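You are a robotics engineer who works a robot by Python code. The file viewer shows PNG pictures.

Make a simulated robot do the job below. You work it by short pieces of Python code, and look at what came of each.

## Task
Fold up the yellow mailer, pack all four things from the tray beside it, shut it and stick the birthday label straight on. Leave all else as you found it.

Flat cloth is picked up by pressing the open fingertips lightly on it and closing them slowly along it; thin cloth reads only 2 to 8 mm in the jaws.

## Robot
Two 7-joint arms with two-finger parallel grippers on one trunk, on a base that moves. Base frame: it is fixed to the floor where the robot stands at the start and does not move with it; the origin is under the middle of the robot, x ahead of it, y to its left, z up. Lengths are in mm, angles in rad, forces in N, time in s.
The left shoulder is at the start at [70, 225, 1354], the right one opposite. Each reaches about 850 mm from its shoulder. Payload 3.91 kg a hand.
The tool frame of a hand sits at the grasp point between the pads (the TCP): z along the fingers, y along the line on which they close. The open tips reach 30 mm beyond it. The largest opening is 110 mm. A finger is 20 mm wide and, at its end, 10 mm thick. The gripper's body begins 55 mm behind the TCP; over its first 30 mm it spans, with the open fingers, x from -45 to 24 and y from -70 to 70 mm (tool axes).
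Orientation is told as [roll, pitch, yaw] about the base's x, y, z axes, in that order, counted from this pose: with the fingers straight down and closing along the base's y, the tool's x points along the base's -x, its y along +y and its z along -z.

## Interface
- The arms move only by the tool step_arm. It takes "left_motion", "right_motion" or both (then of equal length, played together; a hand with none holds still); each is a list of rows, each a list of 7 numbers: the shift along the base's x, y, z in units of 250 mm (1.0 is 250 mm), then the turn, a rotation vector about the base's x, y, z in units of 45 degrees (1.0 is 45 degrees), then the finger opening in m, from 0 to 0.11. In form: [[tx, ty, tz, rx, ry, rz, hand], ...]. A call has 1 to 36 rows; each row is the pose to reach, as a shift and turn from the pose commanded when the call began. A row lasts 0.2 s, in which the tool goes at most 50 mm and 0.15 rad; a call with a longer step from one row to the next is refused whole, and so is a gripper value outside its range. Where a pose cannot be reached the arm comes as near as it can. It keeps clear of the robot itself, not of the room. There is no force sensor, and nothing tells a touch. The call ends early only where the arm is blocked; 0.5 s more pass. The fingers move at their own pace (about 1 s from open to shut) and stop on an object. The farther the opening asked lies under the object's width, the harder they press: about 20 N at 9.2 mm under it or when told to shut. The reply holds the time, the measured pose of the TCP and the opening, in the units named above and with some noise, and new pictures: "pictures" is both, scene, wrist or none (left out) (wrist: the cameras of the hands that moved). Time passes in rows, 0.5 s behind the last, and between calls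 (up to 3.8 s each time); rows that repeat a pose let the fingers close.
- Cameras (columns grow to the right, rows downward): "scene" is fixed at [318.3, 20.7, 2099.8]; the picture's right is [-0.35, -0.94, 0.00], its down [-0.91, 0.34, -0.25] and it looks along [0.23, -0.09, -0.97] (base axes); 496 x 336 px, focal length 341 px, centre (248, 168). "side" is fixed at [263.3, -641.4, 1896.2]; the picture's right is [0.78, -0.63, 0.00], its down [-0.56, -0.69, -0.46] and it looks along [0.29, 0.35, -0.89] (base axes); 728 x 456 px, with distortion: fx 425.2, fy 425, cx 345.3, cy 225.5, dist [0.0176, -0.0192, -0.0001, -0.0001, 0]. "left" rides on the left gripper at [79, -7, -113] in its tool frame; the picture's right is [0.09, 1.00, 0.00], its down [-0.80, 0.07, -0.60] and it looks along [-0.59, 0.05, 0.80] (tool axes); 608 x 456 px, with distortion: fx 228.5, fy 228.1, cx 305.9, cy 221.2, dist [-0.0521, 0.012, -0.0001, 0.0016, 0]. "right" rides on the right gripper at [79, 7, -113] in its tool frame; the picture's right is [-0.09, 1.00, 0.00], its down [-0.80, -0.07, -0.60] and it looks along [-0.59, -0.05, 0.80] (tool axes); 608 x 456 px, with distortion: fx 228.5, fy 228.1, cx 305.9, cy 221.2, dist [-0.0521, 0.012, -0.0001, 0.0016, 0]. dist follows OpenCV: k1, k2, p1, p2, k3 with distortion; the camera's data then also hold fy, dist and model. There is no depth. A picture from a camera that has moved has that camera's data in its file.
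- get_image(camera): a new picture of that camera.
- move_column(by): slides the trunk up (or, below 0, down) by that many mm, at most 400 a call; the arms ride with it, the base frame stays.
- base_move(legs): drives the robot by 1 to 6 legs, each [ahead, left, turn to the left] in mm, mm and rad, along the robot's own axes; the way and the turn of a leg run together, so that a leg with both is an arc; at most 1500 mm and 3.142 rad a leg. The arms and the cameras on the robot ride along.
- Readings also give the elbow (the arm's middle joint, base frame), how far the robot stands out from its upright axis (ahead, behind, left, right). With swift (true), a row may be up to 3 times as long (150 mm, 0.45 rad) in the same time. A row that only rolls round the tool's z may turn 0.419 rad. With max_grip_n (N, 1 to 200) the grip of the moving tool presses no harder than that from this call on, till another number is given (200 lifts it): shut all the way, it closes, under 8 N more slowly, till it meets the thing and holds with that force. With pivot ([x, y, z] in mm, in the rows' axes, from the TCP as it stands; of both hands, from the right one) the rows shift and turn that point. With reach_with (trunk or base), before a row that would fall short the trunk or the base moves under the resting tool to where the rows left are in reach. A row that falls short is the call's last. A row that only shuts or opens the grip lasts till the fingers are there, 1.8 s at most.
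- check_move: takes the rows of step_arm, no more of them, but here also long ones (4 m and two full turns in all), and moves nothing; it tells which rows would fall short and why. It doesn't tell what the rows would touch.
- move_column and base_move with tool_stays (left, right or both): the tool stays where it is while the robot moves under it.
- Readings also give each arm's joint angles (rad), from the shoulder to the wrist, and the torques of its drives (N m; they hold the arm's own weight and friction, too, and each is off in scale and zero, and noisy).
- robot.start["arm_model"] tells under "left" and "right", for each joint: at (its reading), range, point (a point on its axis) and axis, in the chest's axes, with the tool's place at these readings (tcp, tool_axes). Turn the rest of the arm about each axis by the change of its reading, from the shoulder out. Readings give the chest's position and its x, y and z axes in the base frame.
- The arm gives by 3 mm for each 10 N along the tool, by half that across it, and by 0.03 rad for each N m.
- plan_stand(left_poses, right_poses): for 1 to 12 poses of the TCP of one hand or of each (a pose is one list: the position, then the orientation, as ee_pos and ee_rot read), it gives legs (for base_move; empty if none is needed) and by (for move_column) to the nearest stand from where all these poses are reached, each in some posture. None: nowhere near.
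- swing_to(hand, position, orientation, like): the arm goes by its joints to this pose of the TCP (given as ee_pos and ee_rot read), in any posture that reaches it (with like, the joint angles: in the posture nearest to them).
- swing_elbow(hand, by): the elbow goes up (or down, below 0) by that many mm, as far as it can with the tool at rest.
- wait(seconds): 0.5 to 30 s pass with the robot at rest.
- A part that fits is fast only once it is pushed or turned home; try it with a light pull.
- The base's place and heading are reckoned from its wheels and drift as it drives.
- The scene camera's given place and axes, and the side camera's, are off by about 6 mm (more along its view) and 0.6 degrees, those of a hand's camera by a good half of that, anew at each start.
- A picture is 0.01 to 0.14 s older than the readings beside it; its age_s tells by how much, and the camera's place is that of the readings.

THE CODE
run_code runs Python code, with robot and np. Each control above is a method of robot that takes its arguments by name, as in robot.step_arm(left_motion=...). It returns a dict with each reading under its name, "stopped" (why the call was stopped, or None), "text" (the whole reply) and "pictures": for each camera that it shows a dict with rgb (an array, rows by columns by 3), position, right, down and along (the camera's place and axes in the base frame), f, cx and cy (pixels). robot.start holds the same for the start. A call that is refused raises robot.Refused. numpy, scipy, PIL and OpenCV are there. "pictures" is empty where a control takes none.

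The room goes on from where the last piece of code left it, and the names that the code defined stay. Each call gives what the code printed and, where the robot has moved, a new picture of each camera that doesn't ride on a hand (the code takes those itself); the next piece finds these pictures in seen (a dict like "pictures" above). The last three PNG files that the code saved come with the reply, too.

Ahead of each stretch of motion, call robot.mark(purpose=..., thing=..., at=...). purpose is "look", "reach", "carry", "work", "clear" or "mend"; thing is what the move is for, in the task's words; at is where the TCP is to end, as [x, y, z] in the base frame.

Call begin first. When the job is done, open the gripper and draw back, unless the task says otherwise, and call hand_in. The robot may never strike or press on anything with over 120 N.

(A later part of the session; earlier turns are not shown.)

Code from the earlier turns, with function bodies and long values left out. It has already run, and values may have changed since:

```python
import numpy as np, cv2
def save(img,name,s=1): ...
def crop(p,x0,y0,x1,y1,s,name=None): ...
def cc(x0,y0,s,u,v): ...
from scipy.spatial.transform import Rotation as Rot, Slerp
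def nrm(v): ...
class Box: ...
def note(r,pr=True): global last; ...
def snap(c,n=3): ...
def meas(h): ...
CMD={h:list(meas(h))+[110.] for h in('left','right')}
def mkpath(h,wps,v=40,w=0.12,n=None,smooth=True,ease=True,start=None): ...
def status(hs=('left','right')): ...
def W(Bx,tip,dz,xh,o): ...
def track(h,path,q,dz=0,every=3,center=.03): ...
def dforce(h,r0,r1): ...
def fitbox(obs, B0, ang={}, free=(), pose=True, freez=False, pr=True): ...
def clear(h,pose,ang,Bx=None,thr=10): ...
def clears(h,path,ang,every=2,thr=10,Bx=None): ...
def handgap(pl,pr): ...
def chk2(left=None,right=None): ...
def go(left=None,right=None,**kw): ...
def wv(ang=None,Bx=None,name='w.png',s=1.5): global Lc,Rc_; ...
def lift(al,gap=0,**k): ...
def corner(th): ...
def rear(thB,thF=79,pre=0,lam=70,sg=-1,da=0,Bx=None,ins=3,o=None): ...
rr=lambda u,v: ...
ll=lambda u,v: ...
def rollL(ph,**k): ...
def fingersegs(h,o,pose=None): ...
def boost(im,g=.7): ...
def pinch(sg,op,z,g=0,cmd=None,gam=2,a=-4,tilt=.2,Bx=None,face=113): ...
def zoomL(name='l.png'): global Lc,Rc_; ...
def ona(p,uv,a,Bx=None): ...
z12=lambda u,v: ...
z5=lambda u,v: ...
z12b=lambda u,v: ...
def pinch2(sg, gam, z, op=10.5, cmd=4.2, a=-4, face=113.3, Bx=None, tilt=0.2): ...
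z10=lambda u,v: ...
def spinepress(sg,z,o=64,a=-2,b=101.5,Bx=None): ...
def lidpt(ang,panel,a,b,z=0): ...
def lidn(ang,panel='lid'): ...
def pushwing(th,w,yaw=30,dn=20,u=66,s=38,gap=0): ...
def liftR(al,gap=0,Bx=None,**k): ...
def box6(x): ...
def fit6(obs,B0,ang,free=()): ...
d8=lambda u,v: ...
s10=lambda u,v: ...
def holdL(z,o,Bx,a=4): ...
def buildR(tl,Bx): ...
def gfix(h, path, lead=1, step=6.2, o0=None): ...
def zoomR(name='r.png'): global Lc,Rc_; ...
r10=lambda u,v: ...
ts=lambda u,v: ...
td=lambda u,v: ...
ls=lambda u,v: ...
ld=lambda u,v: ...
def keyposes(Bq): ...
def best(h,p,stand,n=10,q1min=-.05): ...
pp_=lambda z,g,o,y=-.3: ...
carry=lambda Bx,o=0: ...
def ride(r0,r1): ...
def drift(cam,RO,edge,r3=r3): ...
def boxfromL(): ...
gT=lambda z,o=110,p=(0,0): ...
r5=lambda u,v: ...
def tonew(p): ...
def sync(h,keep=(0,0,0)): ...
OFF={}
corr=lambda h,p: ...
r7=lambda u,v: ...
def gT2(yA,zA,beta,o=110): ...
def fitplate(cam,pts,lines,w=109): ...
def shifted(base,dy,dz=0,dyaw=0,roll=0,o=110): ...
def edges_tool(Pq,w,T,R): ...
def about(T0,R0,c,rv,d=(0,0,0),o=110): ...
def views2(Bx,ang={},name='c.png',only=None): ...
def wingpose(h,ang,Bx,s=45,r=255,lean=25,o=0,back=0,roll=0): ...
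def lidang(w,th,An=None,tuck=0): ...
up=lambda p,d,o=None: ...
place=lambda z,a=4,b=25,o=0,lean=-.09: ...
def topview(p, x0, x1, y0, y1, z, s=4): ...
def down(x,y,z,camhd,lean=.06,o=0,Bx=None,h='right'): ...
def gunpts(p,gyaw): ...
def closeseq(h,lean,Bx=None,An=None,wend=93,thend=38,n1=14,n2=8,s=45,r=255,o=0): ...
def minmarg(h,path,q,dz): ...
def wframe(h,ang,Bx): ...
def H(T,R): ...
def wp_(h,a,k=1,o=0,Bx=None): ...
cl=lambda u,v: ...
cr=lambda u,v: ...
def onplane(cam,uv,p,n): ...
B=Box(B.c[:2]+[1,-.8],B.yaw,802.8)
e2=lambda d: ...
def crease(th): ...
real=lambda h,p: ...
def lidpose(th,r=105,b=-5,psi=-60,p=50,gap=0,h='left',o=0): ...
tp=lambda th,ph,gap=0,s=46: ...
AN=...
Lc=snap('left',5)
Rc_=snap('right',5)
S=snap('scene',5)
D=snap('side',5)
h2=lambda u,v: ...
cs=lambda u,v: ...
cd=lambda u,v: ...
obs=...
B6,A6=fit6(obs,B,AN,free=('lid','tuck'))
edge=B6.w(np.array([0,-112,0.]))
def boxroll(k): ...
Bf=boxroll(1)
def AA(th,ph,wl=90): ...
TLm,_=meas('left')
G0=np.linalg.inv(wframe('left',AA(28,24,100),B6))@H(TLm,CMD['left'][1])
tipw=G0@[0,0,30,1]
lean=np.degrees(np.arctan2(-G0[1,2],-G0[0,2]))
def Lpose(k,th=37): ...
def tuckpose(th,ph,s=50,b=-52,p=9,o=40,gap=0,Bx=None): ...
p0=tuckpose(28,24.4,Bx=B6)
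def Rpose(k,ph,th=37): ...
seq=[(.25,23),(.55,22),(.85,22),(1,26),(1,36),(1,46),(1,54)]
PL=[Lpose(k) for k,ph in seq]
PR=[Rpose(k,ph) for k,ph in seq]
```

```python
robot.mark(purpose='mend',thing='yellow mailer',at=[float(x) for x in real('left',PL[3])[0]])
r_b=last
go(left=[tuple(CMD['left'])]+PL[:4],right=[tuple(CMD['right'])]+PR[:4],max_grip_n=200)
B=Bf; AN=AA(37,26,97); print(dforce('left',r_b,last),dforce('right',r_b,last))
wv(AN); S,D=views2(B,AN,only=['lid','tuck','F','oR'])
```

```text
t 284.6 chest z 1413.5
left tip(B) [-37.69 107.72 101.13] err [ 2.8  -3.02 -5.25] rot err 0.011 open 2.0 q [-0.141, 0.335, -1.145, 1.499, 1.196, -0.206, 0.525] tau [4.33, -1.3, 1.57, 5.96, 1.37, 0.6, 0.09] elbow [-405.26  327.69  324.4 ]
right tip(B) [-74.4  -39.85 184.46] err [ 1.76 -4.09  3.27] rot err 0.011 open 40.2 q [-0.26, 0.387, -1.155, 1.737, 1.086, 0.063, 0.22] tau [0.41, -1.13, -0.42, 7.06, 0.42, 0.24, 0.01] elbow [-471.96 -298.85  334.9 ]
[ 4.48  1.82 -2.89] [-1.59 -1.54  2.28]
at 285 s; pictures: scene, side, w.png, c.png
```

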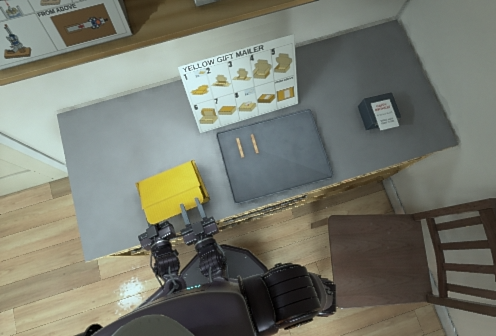

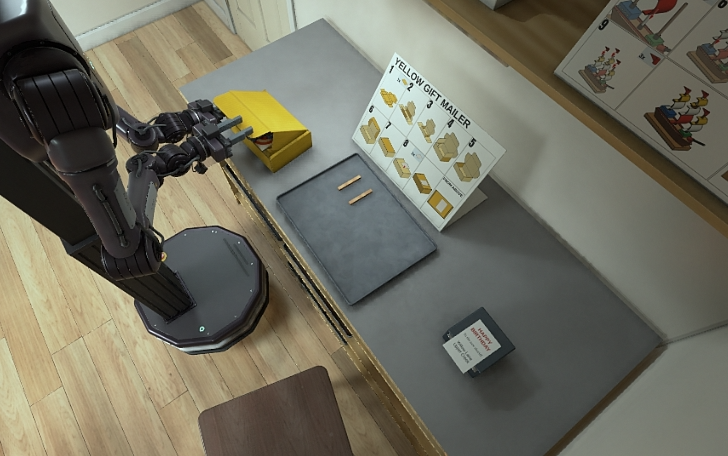

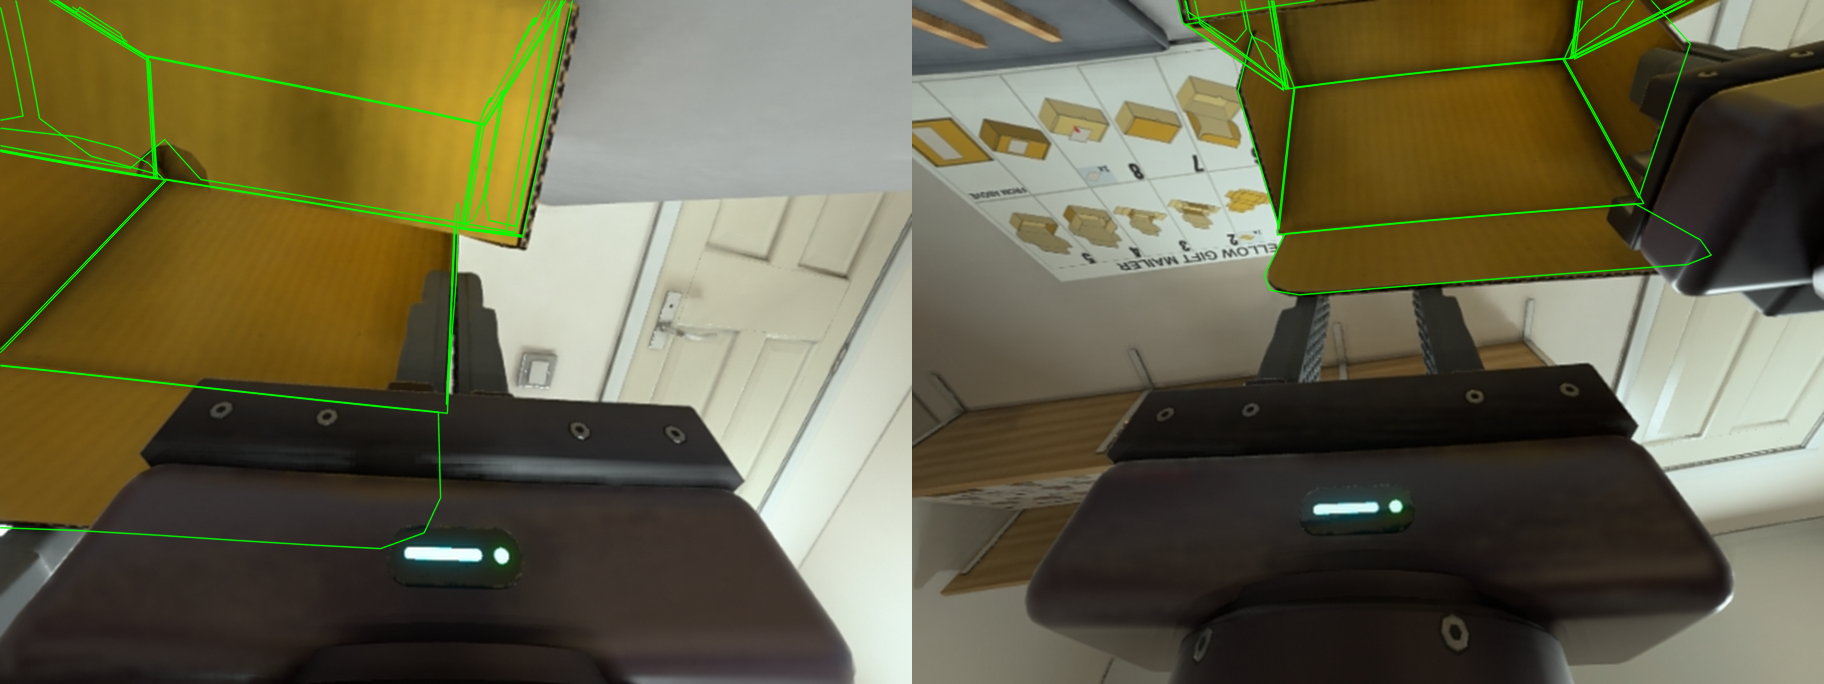

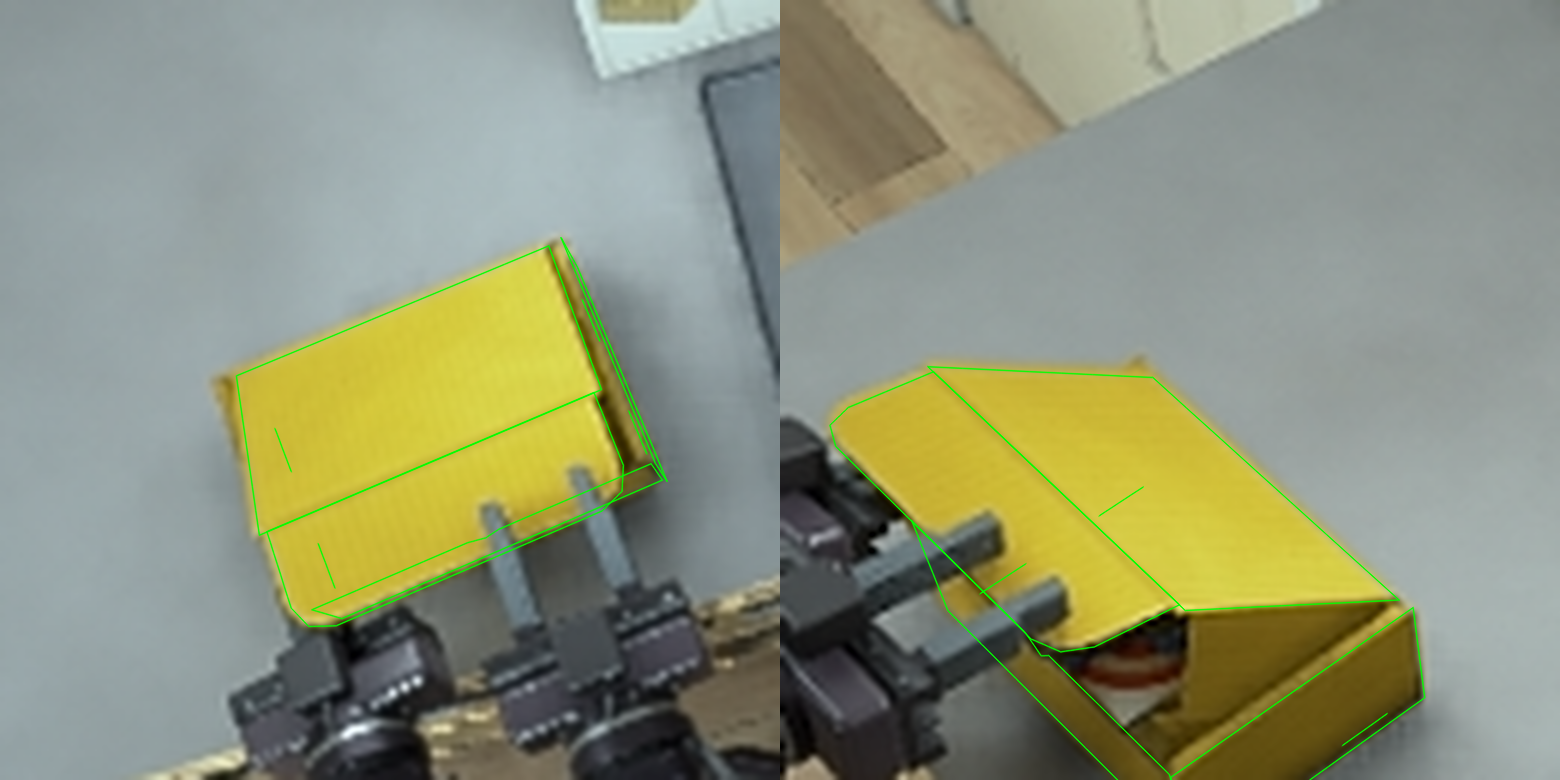

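```python
PR=[Rpose(1,ph) for ph in(34,44,52)]
robot.mark(purpose='work',thing='mailer lid, tuck flap',at=[float(x) for x in real('right',PR[-1])[0]])
r_b=last; go(right=PR); status(['left'])
AN=AA(37,52,97); print(dforce('left',r_b,last),dforce('right',r_b,last))
wv(AN); S,D=views2(B,AN,only=['lid','tuck','F','oR'])
save(boost(Lc['rgb'],.6),'a.png',2); save(boost(Rc_['rgb'],.6),'b.png',2)
```

```text
t 285.4 chest z 1413.6
right tip(B) [-87.18 -52.52 165.56] err [ 0.31 -6.58  6.87] rot err 0.029 open 40.0 q [-0.258, 0.361, -1.14, 1.646, 1.079, 0.117, 0.286] tau [-2.24, 0.31, -1.02, 2.25, -0.72, -2.04, -0.15] elbow [-493.85 -280.09  331.6 ]
t 285.4 chest z 1413.6
left tip(B) [-42.83  95.67 100.18] err [ 0.45 -2.79 -6.57] rot err 0.026 open 2.0 q [-0.138, 0.328, -1.148, 1.478, 1.203, -0.192, 0.524] tau [6.5, -4.24, 1.61, 7.41, 1.95, 0.92, 0.52] elbow [-395.55  330.24  325.7 ]
[-0.27  0.09  3.88] [  2.43   1.   -13.16]
at 285 s; pictures: scene, side, c.png, a.png, b.png
```

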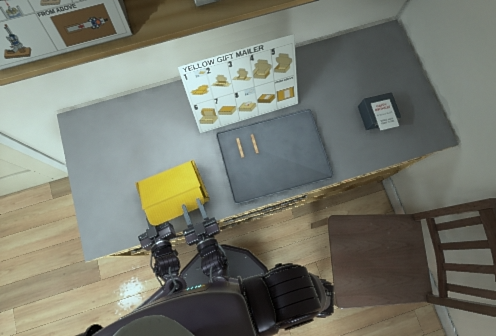

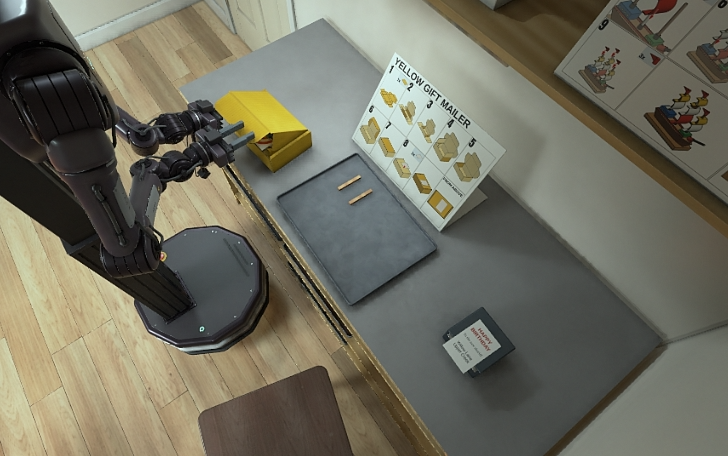

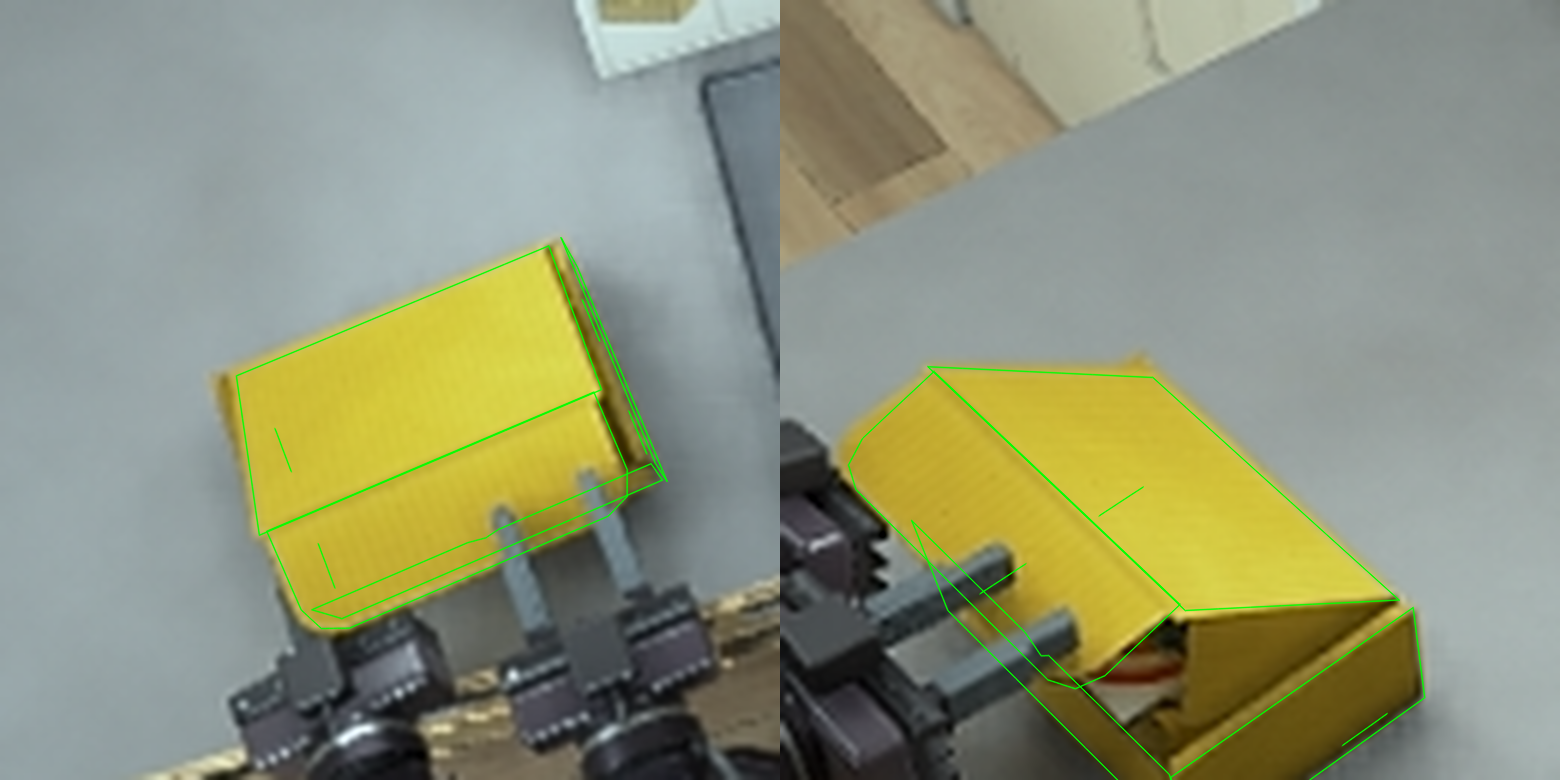

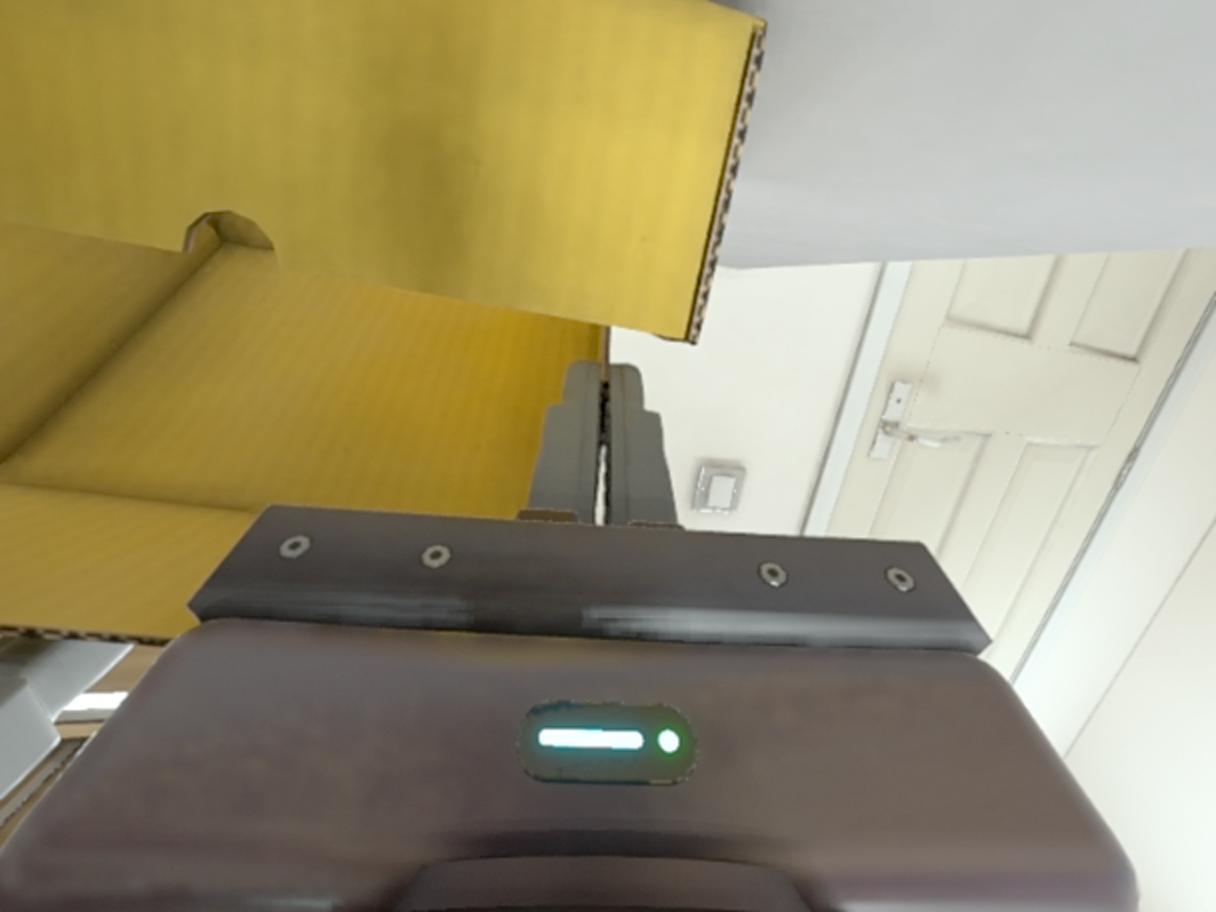

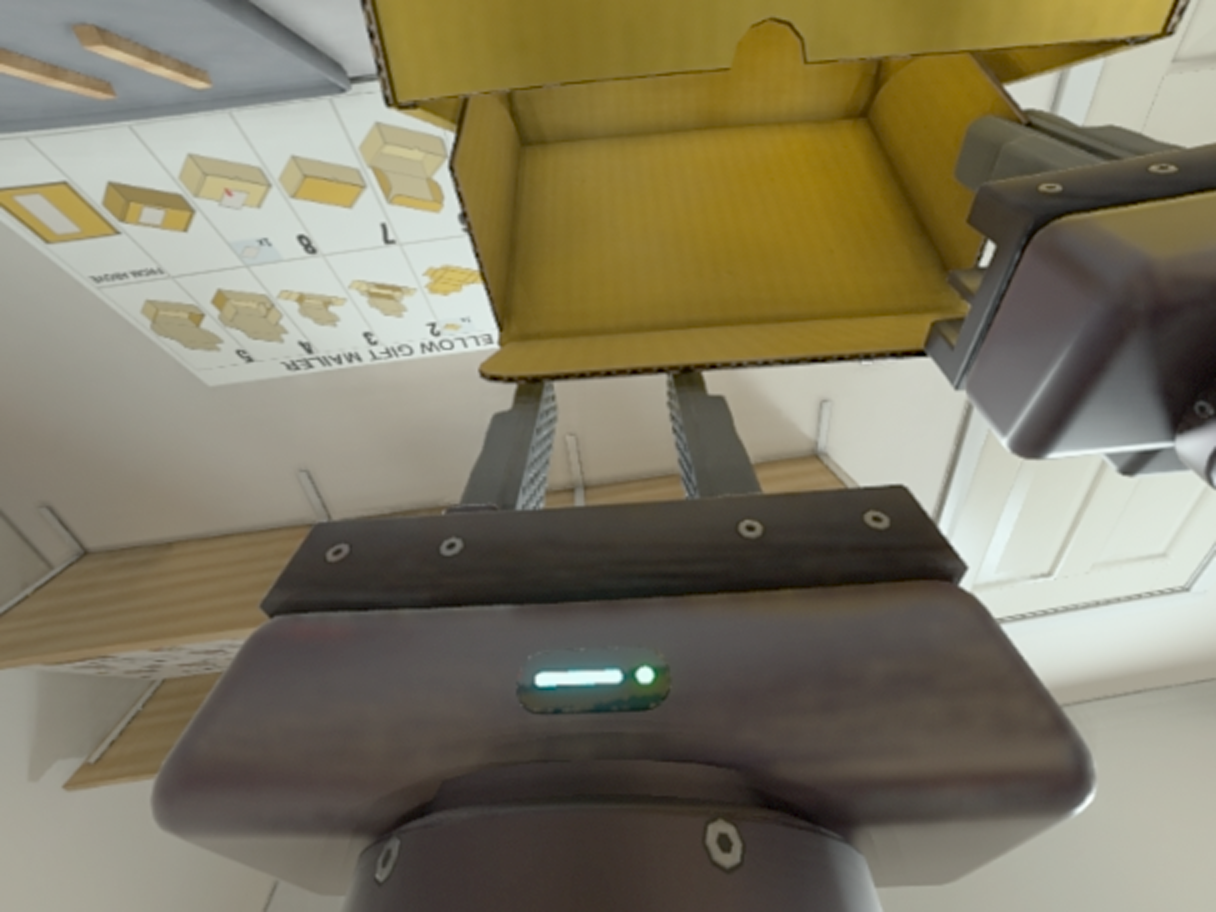

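```python
obs=[(Lc,'oL',(-77.5,112,-1),h2(766,22)),(Lc,'oL',(-77.5,185.5,-1),h2(696,345)),(Lc,'F',((-148.5,10),(-148.5,100)),h2(280,268)),(Lc,'F',((-148.5,-10),(-148.5,-100)),h2(185,252)),(Lc,'F',((-148.5,-10),(-148.5,-100)),h2(10,222)),
(Rc_,'oR',(-77.5,-185.5,-1),h2(390,108)),(Rc_,'F',((-148.5,10),(-148.5,100)),h2(808,62)),(Rc_,'F',((-148.5,-10),(-148.5,-100)),h2(728,69)),(Rc_,'oL',(-77.5,185.5,-1),h2(1172,35)),
(Rc_,'lid',(149.3,-100.5),h2(521,146)),(Rc_,'lid',(149.3,100.5),h2(866,118)),(Rc_,'lid',((297,-100),(297,100)),h2(510,343)),(Rc_,'lid',((297,-100),(297,100)),h2(930,312)),
(Rc_,'tuck',((363,-70,-1),(363,70,-1)),h2(560,377)),(Rc_,'tuck',((363,-70,-1),(363,70,-1)),h2(900,355)),(Lc,'tuck',((363,-70,-1),(363,70,-1)),h2(100,635)),
(D,'oL',(77.5,185.5,-1),cc(205,30,6,1140-780,355)),(D,'lid',(297,-102.5,-2),cc(205,30,6,1184-780,620)),(D,'oR',(77.5,-112,-1),cc(205,30,6,1424-780,698)),
(S,'oL',(77.5,185.5,-1),cc(100,120,6,209,375)),(S,'oR',(77.5,-185.5,-1),cc(100,120,6,564,237))]
B6,A6=fit6(obs,B,AN,free=('lid','tuck'))
print('theta',90-A6['lid'])
for c in((-76,-112),(-76,112),(76,-112),(76,112)): print(c,B.l(B6.w(np.array([*c,0.]))))
for h in('left','right'):
    T,R=meas(h); print(h,B6.l(T+30*R[:,2]),B6.R.T@R[:,2])
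T,R=meas('left'); print('tuck tip in left tool frame',[R.T@(B6.w(lidpt(A6,'tuck',363,b,0))-T) for b in(40,60,75)])
```

```text
c [620.54 197.87 805.81] yaw 2.81 tilt a,b [1.44 0.15] {'lid': 55.7, 'tuck': 40.6} res [2.9 0.2 0.4 0.3 0.5 0.4 0.7 0.5 1.4 0.7 0.8 0.7 0.3 0.4 0.1 0.6 0.5 0.4 0.5 0.9 0.4]
theta 34.28642431854263
(-76, -112) [ -77.04 -107.78    0.38]
(-76, 112) [-74.68 116.14   6.02]
(76, -112) [  74.95 -109.37   -0.01]
(76, 112) [ 77.31 114.55   5.63]
left [-44.17  94.25  94.72] [ 0.95  0.04 -0.32]
right [-87.15 -52.71 163.71] [ 0.99  0.   -0.13]
tuck tip in left tool frame [array([-23.58, -54.32, -53.  ]), array([-26.  , -34.48, -52.23]), array([-27.82, -19.61, -51.65])]
at 285 s; pictures: none, as the robot has not moved
```

```python
edge=B6.w(np.array([0,-112,0.])); B=boxroll(1); print(B.c,np.degrees(B.yaw))
OFF['left']=np.array([1.2,-2.3,-5.]); OFF['right']=np.array([0.5,-5.5,2.])
TL,RL,_=CMD['left']
def outpath(e,o):
    mid=Slerp([0,1],Rot.from_matrix([RL,e[1]])); s0=(TL+[0,0,-5],RL,24)
    tipw=lambda p,R,o:(B.w(np.array(p,float))-30*R[:,2]-OFF['left'],R,o)
    wp=[(s0[0]-RL[:,2]*30,RL,24),tipw((-80,150,108),mid(.08).as_matrix(),24),tipw((-10,165,140),mid(.45).as_matrix(),o),tipw((85,80,135),mid(.85).as_matrix(),o),(e[0]+B.R@[12,12,45],e[1],o),(e[0]+B.R@[6,0,5],e[1],o)]
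    return [s0,s0]+mkpath('left',wp,v=40,w=.135,start=s0)
cands={'v0':W(B,(90,-45,48),(0,0,-1),(-1,0,0),80),'v0b':W(B,(88,-45,48),(-.08,0,-1),(-1,0,0),80),'y90':W(B,(92,-52,48),(0,-.2,-1),(0,1,0),0),'y90b':W(B,(95,-52,48),(.12,-.3,-1),(0,1,0),0),'y60':W(B,(95,-52,48),(.1,-.25,-1),(-.5,.87,0),0)}
for k,e in cands.items():
    e=corr('left',e); PL=outpath(e,e[2]); m,q=minmarg('left',PL+[e],last['left_joint angles'],0)
    print(k,len(PL),m.min(),q.round(2),clear('left',real('left',e),AA(35,60),thr=25),round(min(handgap(real('left',x),real('right',CMD['right'])) for x in PL)),chk2(left=PL+[e])[:150])
```

```text
[620.54 197.9  802.8 ] 2.8108876192085646
v0 18 0.17 [ 0.71 -0.23 -0.44  0.53 -0.39 -1.24  0.95] {'fin+:B': 5, 'fin+:lid': 5, 'fin-:B': 4, 'fin-:lid': 5, 'fin-:eBR': 11, 'fin-:wR': 7, 'fin-:oR': 11, 'fin-:sR': 9, 'fin-:iR': 9} 24 every row is in reach
v0b 18 0.1 [ 0.78 -0.29 -0.31  0.37 -0.19 -1.26  0.71] {'fin+:B': 3, 'fin+:lid': 4, 'fin-:B': 3, 'fin-:lid': 4, 'fin-:eBR': 12, 'fin-:wR': 8, 'fin-:oR': 11, 'fin-:sR': 10, 'fin-:iR': 10} 24 every row is in reach
y90 23 0.26 [ 0.73 -0.14 -0.44  0.52 -0.73 -1.02 -0.37] {'fin+:B': 16, 'fin+:lid': 16, 'fin-:B': 3, 'fin-:lid': 2, 'rail:lid': 19} 24 every row is in reach
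y90b 22 0.45 [ 0.82  0.05 -1.02  0.69 -0.9  -0.54  0.17] {'fin+:B': 16, 'fin+:lid': 16, 'fin-:B': 0, 'fin-:lid': 0, 'rail:lid': 6} 24 every row is in reach
y60 20 0.39 [ 0.78 -0.01 -0.85  0.64 -0.89 -0.7   0.57] {'fin+:B': 12, 'fin+:lid': 12, 'fin-:B': 2, 'fin-:lid': 0, 'rail:lid': 15} 24 every row is in reach
at 285 s; pictures: scene, side
```

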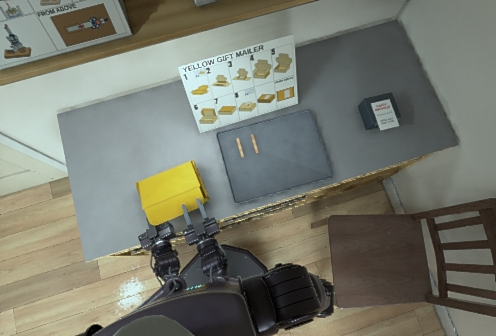

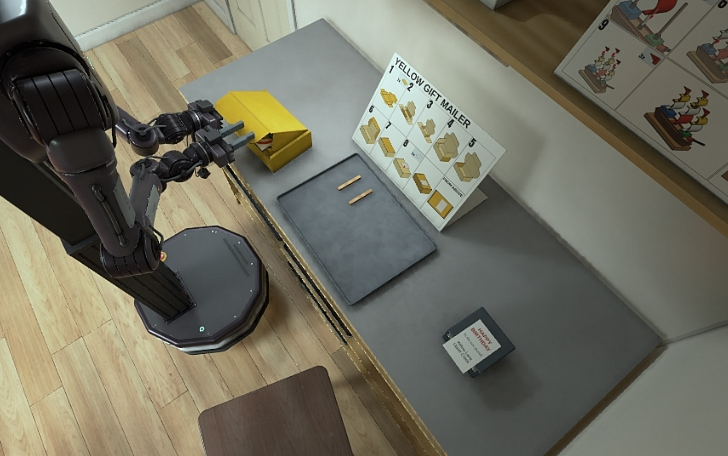

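```python
e=corr('left',W(B,(92,-22,48),(.05,0,-1),(-1,0,0),100)); o=100
mid=Slerp([0,1],Rot.from_matrix([RL,e[1]])); s0=(TL+[0,0,-5],RL,24)
tipw=lambda p,R,o:(B.w(np.array(p,float))-30*R[:,2]-OFF['left'],R,o)
wp=[(s0[0]-RL[:,2]*30,RL,24),tipw((-78,155,108),mid(.05).as_matrix(),24),tipw((0,172,135),mid(.4).as_matrix(),40),tipw((88,90,135),mid(.85).as_matrix(),o),(e[0]+B.R@[16,8,50],e[1],o)]
PL=[s0,s0]+gfix('left',mkpath('left',wp,v=40,w=.135,start=s0),o0=24,lead=0)
clears('left',[real('left',p) for p in PL],AA(34.5,46),every=1,thr=14)
TR,RR,_=CMD['right']; PR=[(TR+[0,0,2],RR,40),(TR+[0,0,3],RR,40)]
tx=chk2(left=PL); print(len(PL),tx,[p[2] for p in PL])
```

```text
left 0 [-43.45  92.23  96.36] {'fin+:wL': 0, 'fin+:oL': 12, 'fin+:sL': 12, 'fin+:iL': 12, 'fin-:tuck': 10, 'rail:tuck': 1}
left 1 [-43.45  92.23  96.36] {'fin+:wL': 0, 'fin+:oL': 12, 'fin+:sL': 12, 'fin+:iL': 12, 'fin-:tuck': 10, 'rail:tuck': 1}
left 2 [-70.6   90.77 105.9 ] {'fin-:tuck': 8}
left 3 [-76.37 110.24 107.22] {'fin-:tuck': 8}
17 every row is in reach [24, 24, 24, 24, 24, 24, 24, 34.30019348806155, 41.69893943016068, 56.62147937204837, 76.17737790789015, 92.59922586933183, 92.59922586933183, 100.0, 100.0, 100.0, 100.0]
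at 285 s; pictures: scene, side
```

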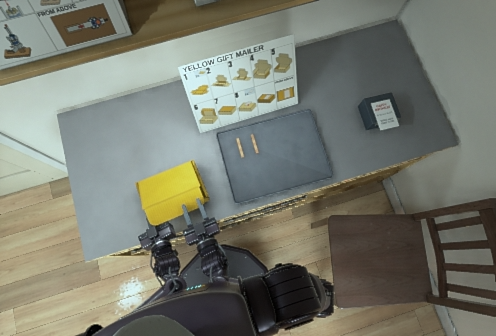

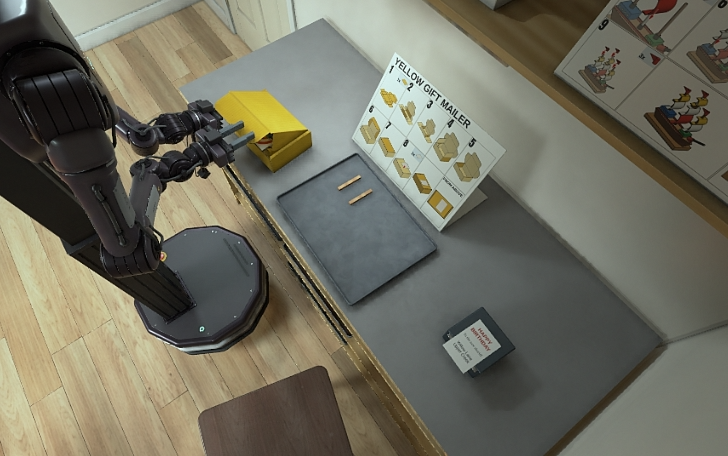

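```python
robot.mark(purpose='reach',thing='back of the mailer, to steady it',at=[float(x) for x in real('left',e)[0]])
r_b=last
go(left=PL,right=PR); print(dforce('right',r_b,last))
AN=AA(34,44); wv(AN); S,D=views2(B,AN,only=['lid','tuck','F','oR'])
save(boost(Lc['rgb'],.7),'a.png',2); save(boost(Rc_['rgb'],.6),'b.png',2)
```

```text
t 289.9 chest z 1413.3
left tip(B) [108.96 -11.74  97.87] err [ 2.12 -0.25 -5.13] rot err 0.011 open 99.7 q [0.562, -0.159, -0.363, 0.901, -0.269, -1.435, 0.749] tau [23.08, -6.71, 0.76, 6.1, 0.07, -0.22, -0.07] elbow [-208.55  172.03  371.9 ]
right tip(B) [-86.28 -55.89 163.13] err [ 0.9  -5.66  1.96] rot err 0.009 open 40.2 q [-0.26, 0.361, -1.141, 1.648, 1.077, 0.103, 0.269] tau [1.1, -2.05, -0.67, 7.96, 0.48, 0.63, 0.08] elbow [-495.69 -288.74  333.2 ]
[-2.56 -0.56 15.45]
at 290 s; pictures: scene, side, c.png, a.png, b.png
```

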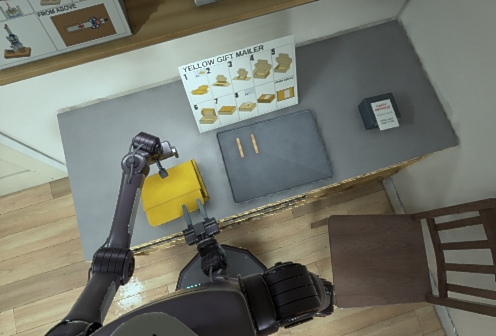

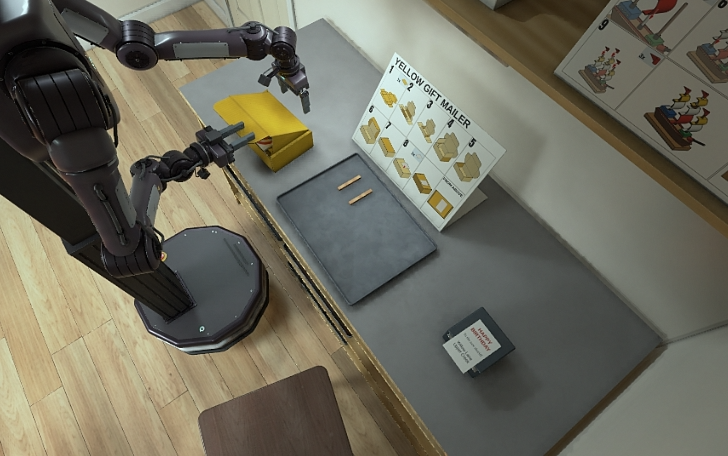

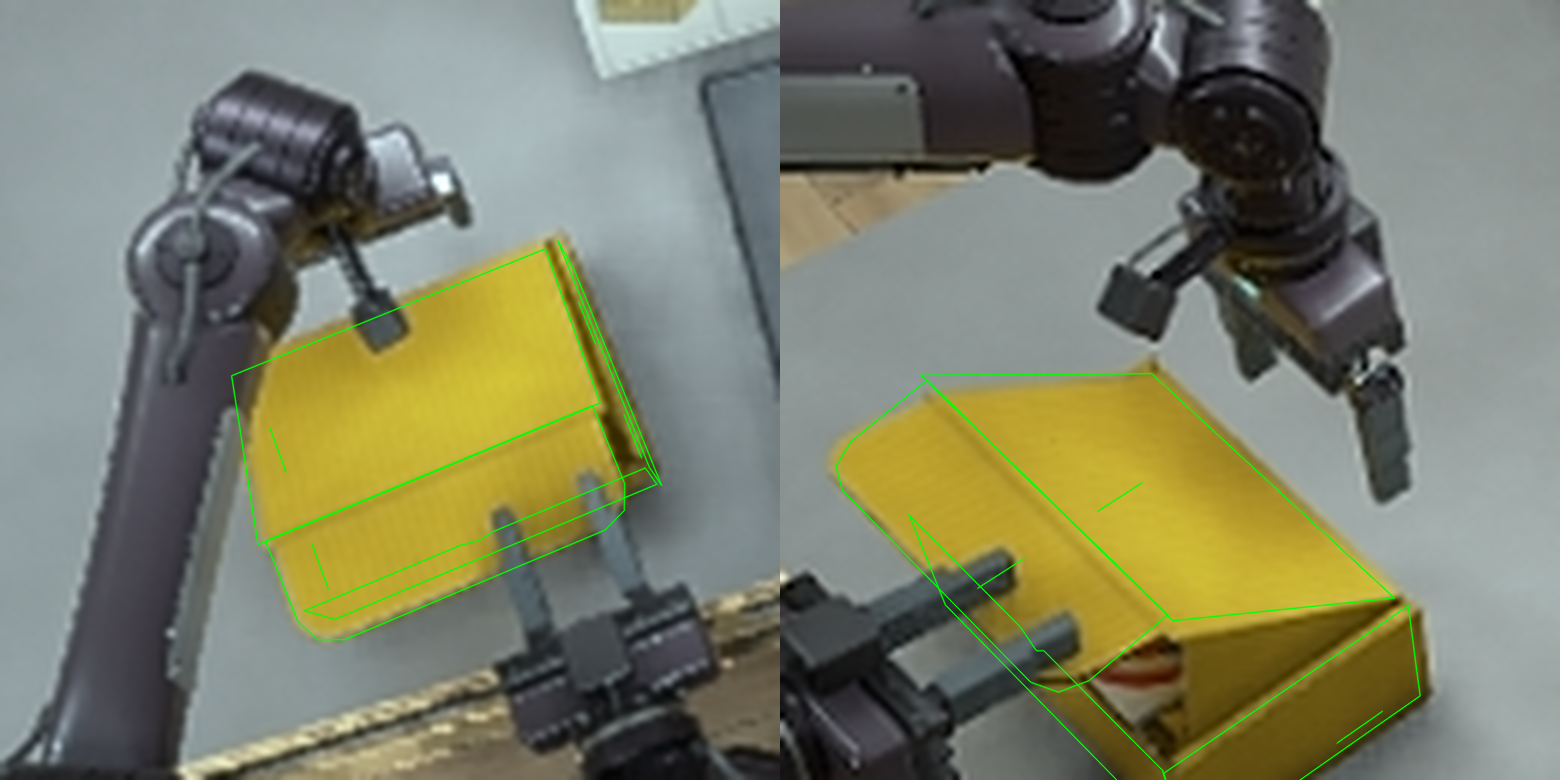

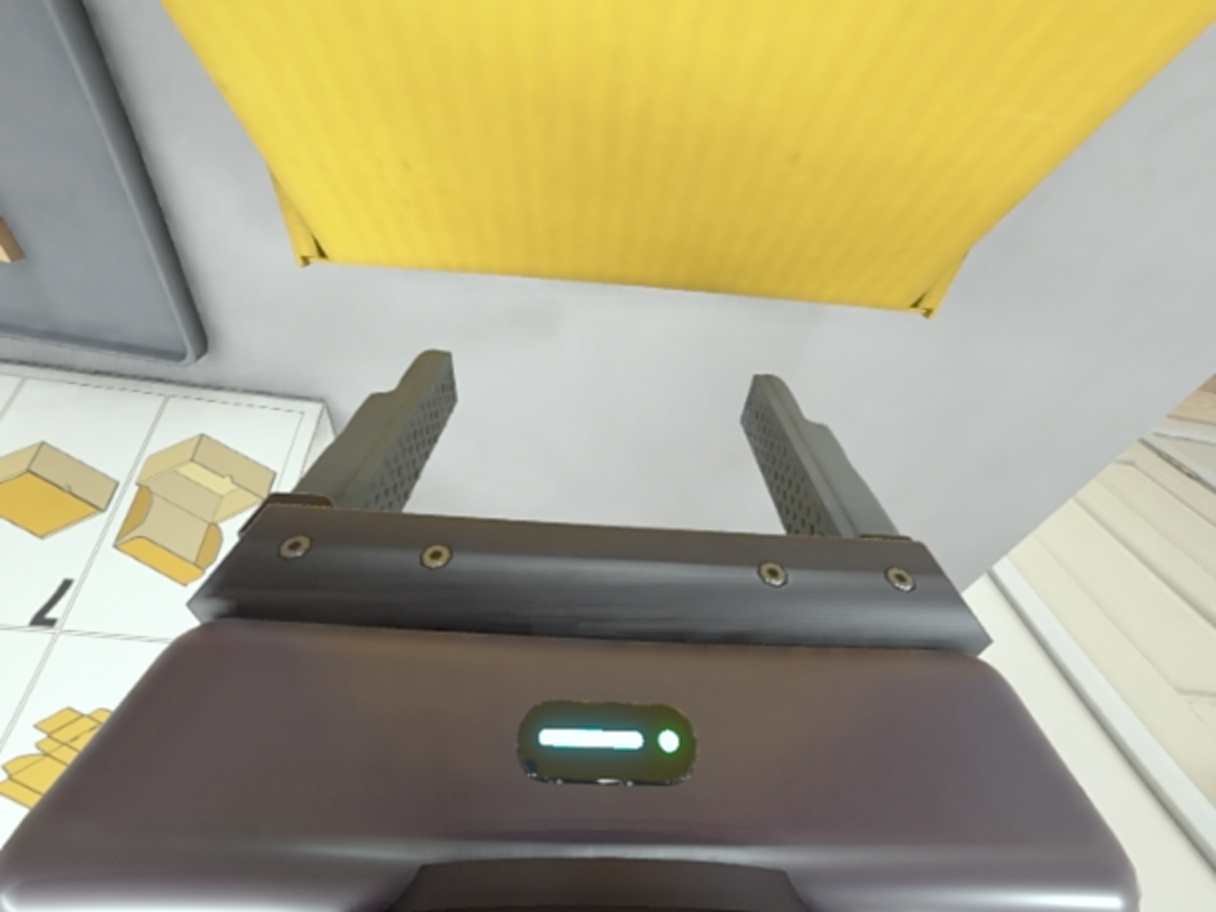

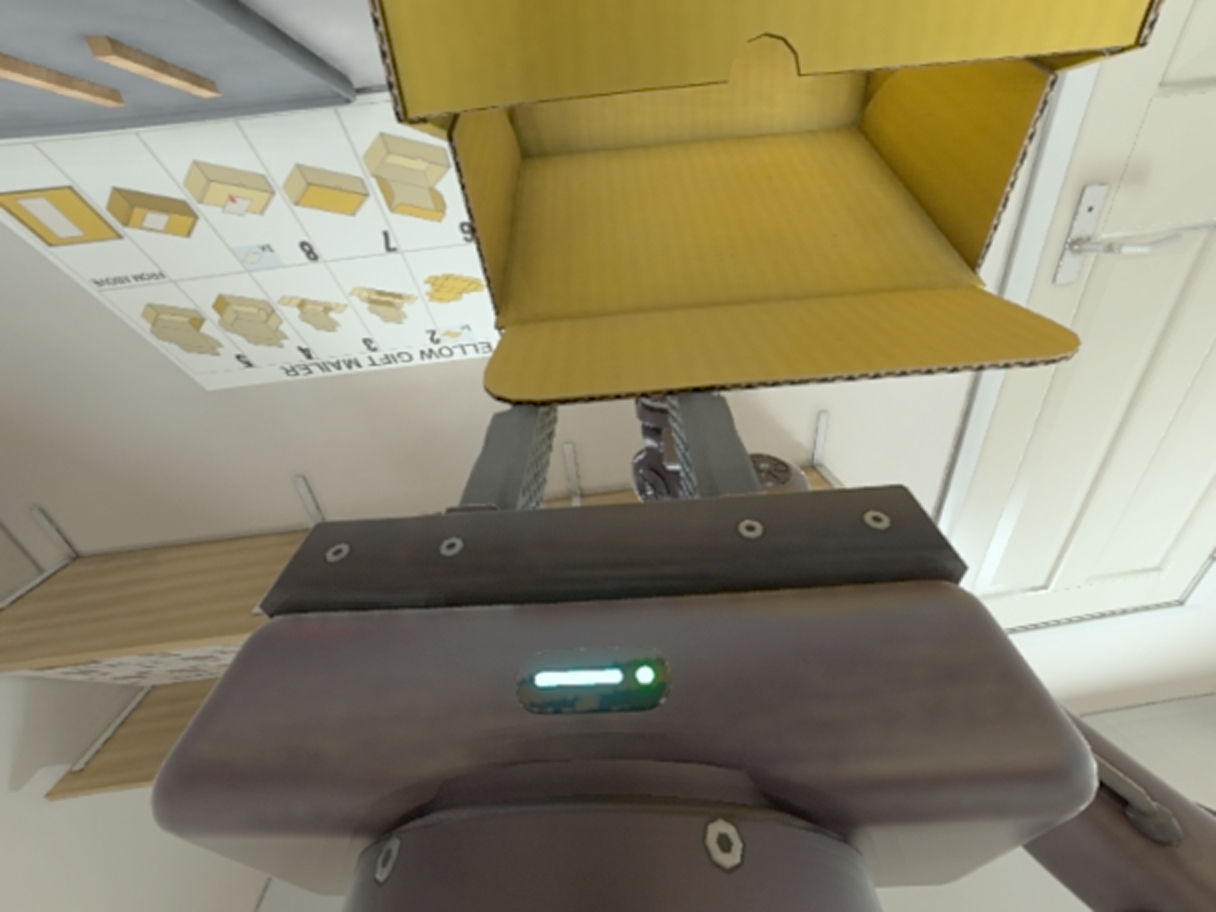

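```python
obs=[(Lc,'oR',(77.5,-185.5,-1),h2(301,266)),(Lc,'oL',(77.5,185.5,-1),h2(931,319)),
(Rc_,'oR',(-77.5,-185.5,-1),h2(399,123)),(Rc_,'F',((-148.5,10),(-148.5,100)),h2(803,75)),(Rc_,'F',((-148.5,-10),(-148.5,-100)),h2(724,82)),(Rc_,'oL',(-77.5,185.5,-1),h2(1146,46)),
(Rc_,'lid',(149.3,-100.5),h2(523,158)),(Rc_,'lid',(149.3,100.5),h2(860,126)),(Rc_,'lid',((297,-100),(297,100)),h2(510,325)),(Rc_,'lid',((297,-100),(297,100)),h2(975,286)),
(Rc_,'tuck',((363,-70,-1),(363,70,-1)),h2(560,401)),(Rc_,'tuck',((363,-70,-1),(363,70,-1)),h2(1000,366)),
(D,'oL',(77.5,185.5,-1),cc(205,30,6,1150-780,358)),(D,'lid',(297,-102.5,-2),cc(205,30,6,1180-780,638)),(D,'oR',(77.5,-112,-1),cc(205,30,6,1431-780,692)),(S,'oR',(77.5,-185.5,-1),cc(100,120,6,564,233))]
Bn,An=fitbox(obs,B,AN,free=('lid','tuck'))
B6,A6=fit6(obs,B,AN,free=('lid','tuck'))
print('theta',90-An['lid'])
for h in('left','right'):
    T,R=meas(h); print(h,Bn.l(T+30*R[:,2]),Bn.R.T@R[:,2],Bn.R.T@R[:,1])
T,R=meas('right'); print('tuck tip in right tool frame',[R.T@(Bn.w(lidpt(An,'tuck',363,b,-2.5))-T) for b in(-77,-27)])
print([Bn.l(onplane(Lc,h2(*p),np.array([0,0,802.8+75]),np.array([0,0,1.]))) for p in((400,267),(600,283),(850,304))])
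```

```text
c [626.65 195.75 802.8 ] yaw 2.18 in Tb [ 151.68 -381.97    2.28] 5.02 {'B': 90.0, 'eBL': 90.0, 'F': 89.2, 'eFL': 90.0, 'eFR': 90.0, 'eBR': 90.0, 'lid': 60.1, 'wR': 90.0, 'oL': 90.0, 'iL': 180.0, 'sL': 90.0, 'oR': 90.0, 'iR': 180.0, 'sR': 90.0, 'wL': 90.0, 'tuck': 21.6} res [1.6 1.1 2.6 1.5 1.5 2.3 0.7 3.  0.  0.3 0.2 0.3 1.2 1.  0.6 0.5]
c [625.73 195.64 803.82] yaw 2.28 tilt a,b [-0.1   0.15] {'lid': 60.7, 'tuck': 21.4} res [0.8 2.5 0.4 0.2 0.1 1.6 0.5 2.5 0.1 0.4 0.3 0.4 0.9 0.8 0.5 0.6]
theta 29.916084644561593
left [103.06  -8.15  97.87] [ 0.05  0.01 -1.  ] [-0.    1.    0.01]
right [-91.69 -54.46 163.13] [ 0.99  0.02 -0.15] [-0.02  1.    0.  ]
tuck tip in right tool frame [array([  8.5 , -22.15,   5.41]), array([ 8.52, 27.85,  6.23])]
[array([ 75.24, -78.6 ,  75.  ]), array([ 75.53, -11.27,  75.  ]), array([74.8 , 77.65, 75.  ])]
at 290 s; pictures: none, as the robot has not moved
```

```python
B=Box((626.2,195.7),np.radians(2.2),802.8); print(sync('left'),sync('right'))
def Rp(th,ph,p,e=24,pre=0,b=-54,o=40):
    u=e2(180-th+ph); n=e2(90-th+ph); d=e2(-p); x=e2(-p-90)
    K=crease(th)+65*u+2.5*n+e*d if ph<th-p else crease(th)+(65-e)*u+2.5*n
    K=K+pre*nrm(np.array([76,0,73.])-K)
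    return corr('right',W(B,K-10*x+[0,b,0],d,x,o))
p0=Rp(29.9,21.5,8.7); dz0=CMD['right'][0]+30*CMD['right'][1][:,2]-p0[0]-30*p0[1][:,2]; print('now minus model',B.R.T@dz0)
eL=corr('left',W(B,(87.5,-22,48),(.05,0,-1),(-1,0,0),100))
PL=mkpath('left',[(eL[0]+B.R@[5,2,14],eL[1],100),eL],n=4)
PRa=[(lambda q:(q[0]+dz0,q[1],40))(Rp(29.9,21.5,p)) for p in(4,-2,-8,-13)]
PRb=[(lambda q:(q[0]+dz0,q[1],40))(Rp(th,ph,-14,pre=pr)) for th,ph,pr in((30.3,27,1.5),(31,34,2.5),(31.6,41,3),(32,47,3))]
print([B.l(p[0]+OFF['right']+30*p[1][:,2]).round(1).tolist() for p in PRa+PRb])
tx=chk2(left=PL+[PL[-1]]*4,right=PRa+PRb); print(tx); track('right',PRa+PRb,last['right_joint angles'],every=7)
print(clear('right',real('right',PRb[-1]),AA(32,47),thr=40))
```

```text
[ 2.13 -0.15 -5.13] [ 1.18 -5.6   1.96]
now minus model [-1.17 -0.24 -1.69]
[[-91.9, -54.2, 164.9], [-92.9, -54.2, 167.4], [-94.2, -54.2, 169.8], [-95.4, -54.2, 171.7], [-94.6, -54.2, 166.5], [-93.1, -54.2, 160.5], [-91.3, -54.2, 154.5], [-89.7, -54.2, 149.5]]
every row is in reach
right 0 [-0.29, 0.29, -1.09, 1.56, 1.07, 0.24, 0.28] err 0.0 marg 0.40 elbow [-504.01 -269.26  328.34] w5 [-383.81  -43.71  200.47] w6 [-312.33  -48.66  178.25]
right 7 [-0.35, 0.0, -0.74, 1.16, 0.9, 0.89, 0.35] err 0.0 marg 0.40 elbow [-509.94 -186.45  323.93] w5 [-363.29  -28.76  136.05] w6 [-304.17  -48.66   94.37]
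{'fin+:lid': 39, 'fin+:tuck': 1, 'fin-:lid': 39, 'fin-:tuck': 1}
at 290 s; pictures: scene, side
```

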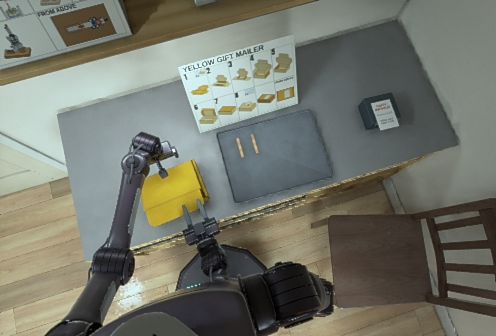

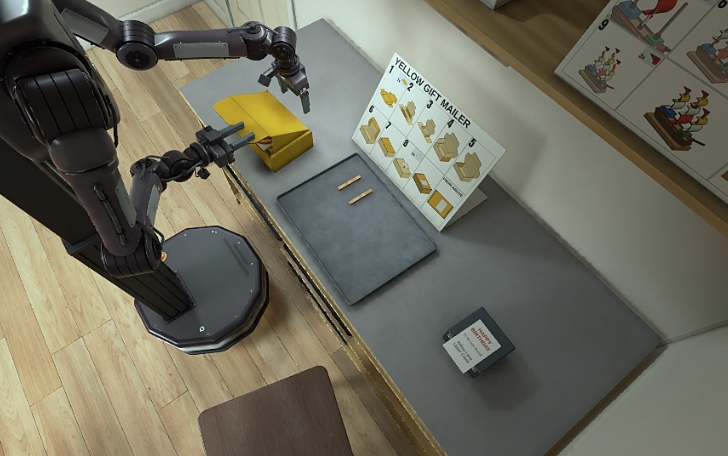

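```python
robot.mark(purpose='work',thing='mailer lid, tuck flap',at=[float(x) for x in real('right',PRb[-1])[0]])
r_b=last
go(left=PL+[PL[-1]]*4,right=PRa+PRb); print(dforce('left',r_b,last),dforce('right',r_b,last))
AN=AA(32,47); wv(AN); S,D=views2(B,AN,only=['lid','tuck','F','oR'])
save(boost(Rc_['rgb'],.6),'b.png',2)
```

```text
t 291.9 chest z 1414.6
left tip(B) [ 89.48 -21.38  49.49] err [ 4.2   0.21 -3.64] rot err 0.007 open 99.7 q [0.585, -0.183, -0.429, 0.721, -0.213, -1.278, 0.749] tau [19.8, -8.23, -0.15, 5.31, -0.34, -0.75, -0.14] elbow [-212.51  162.78  374.4 ]
right tip(B) [-94.2  -52.23 149.88] err [-3.52 -3.72  2.39] rot err 0.005 open 40.2 q [-0.236, 0.07, -0.979, 1.08, 1.216, 0.723, 0.572] tau [2.73, -3.39, 0.11, 7.49, 0.76, 0.05, 0.14] elbow [-483.73 -205.18  315.1 ]
[-4.67 -0.99 -0.59] [ 3.19 -1.72 -0.89]
at 292 s; pictures: scene, side, w.png, c.png, b.png
```

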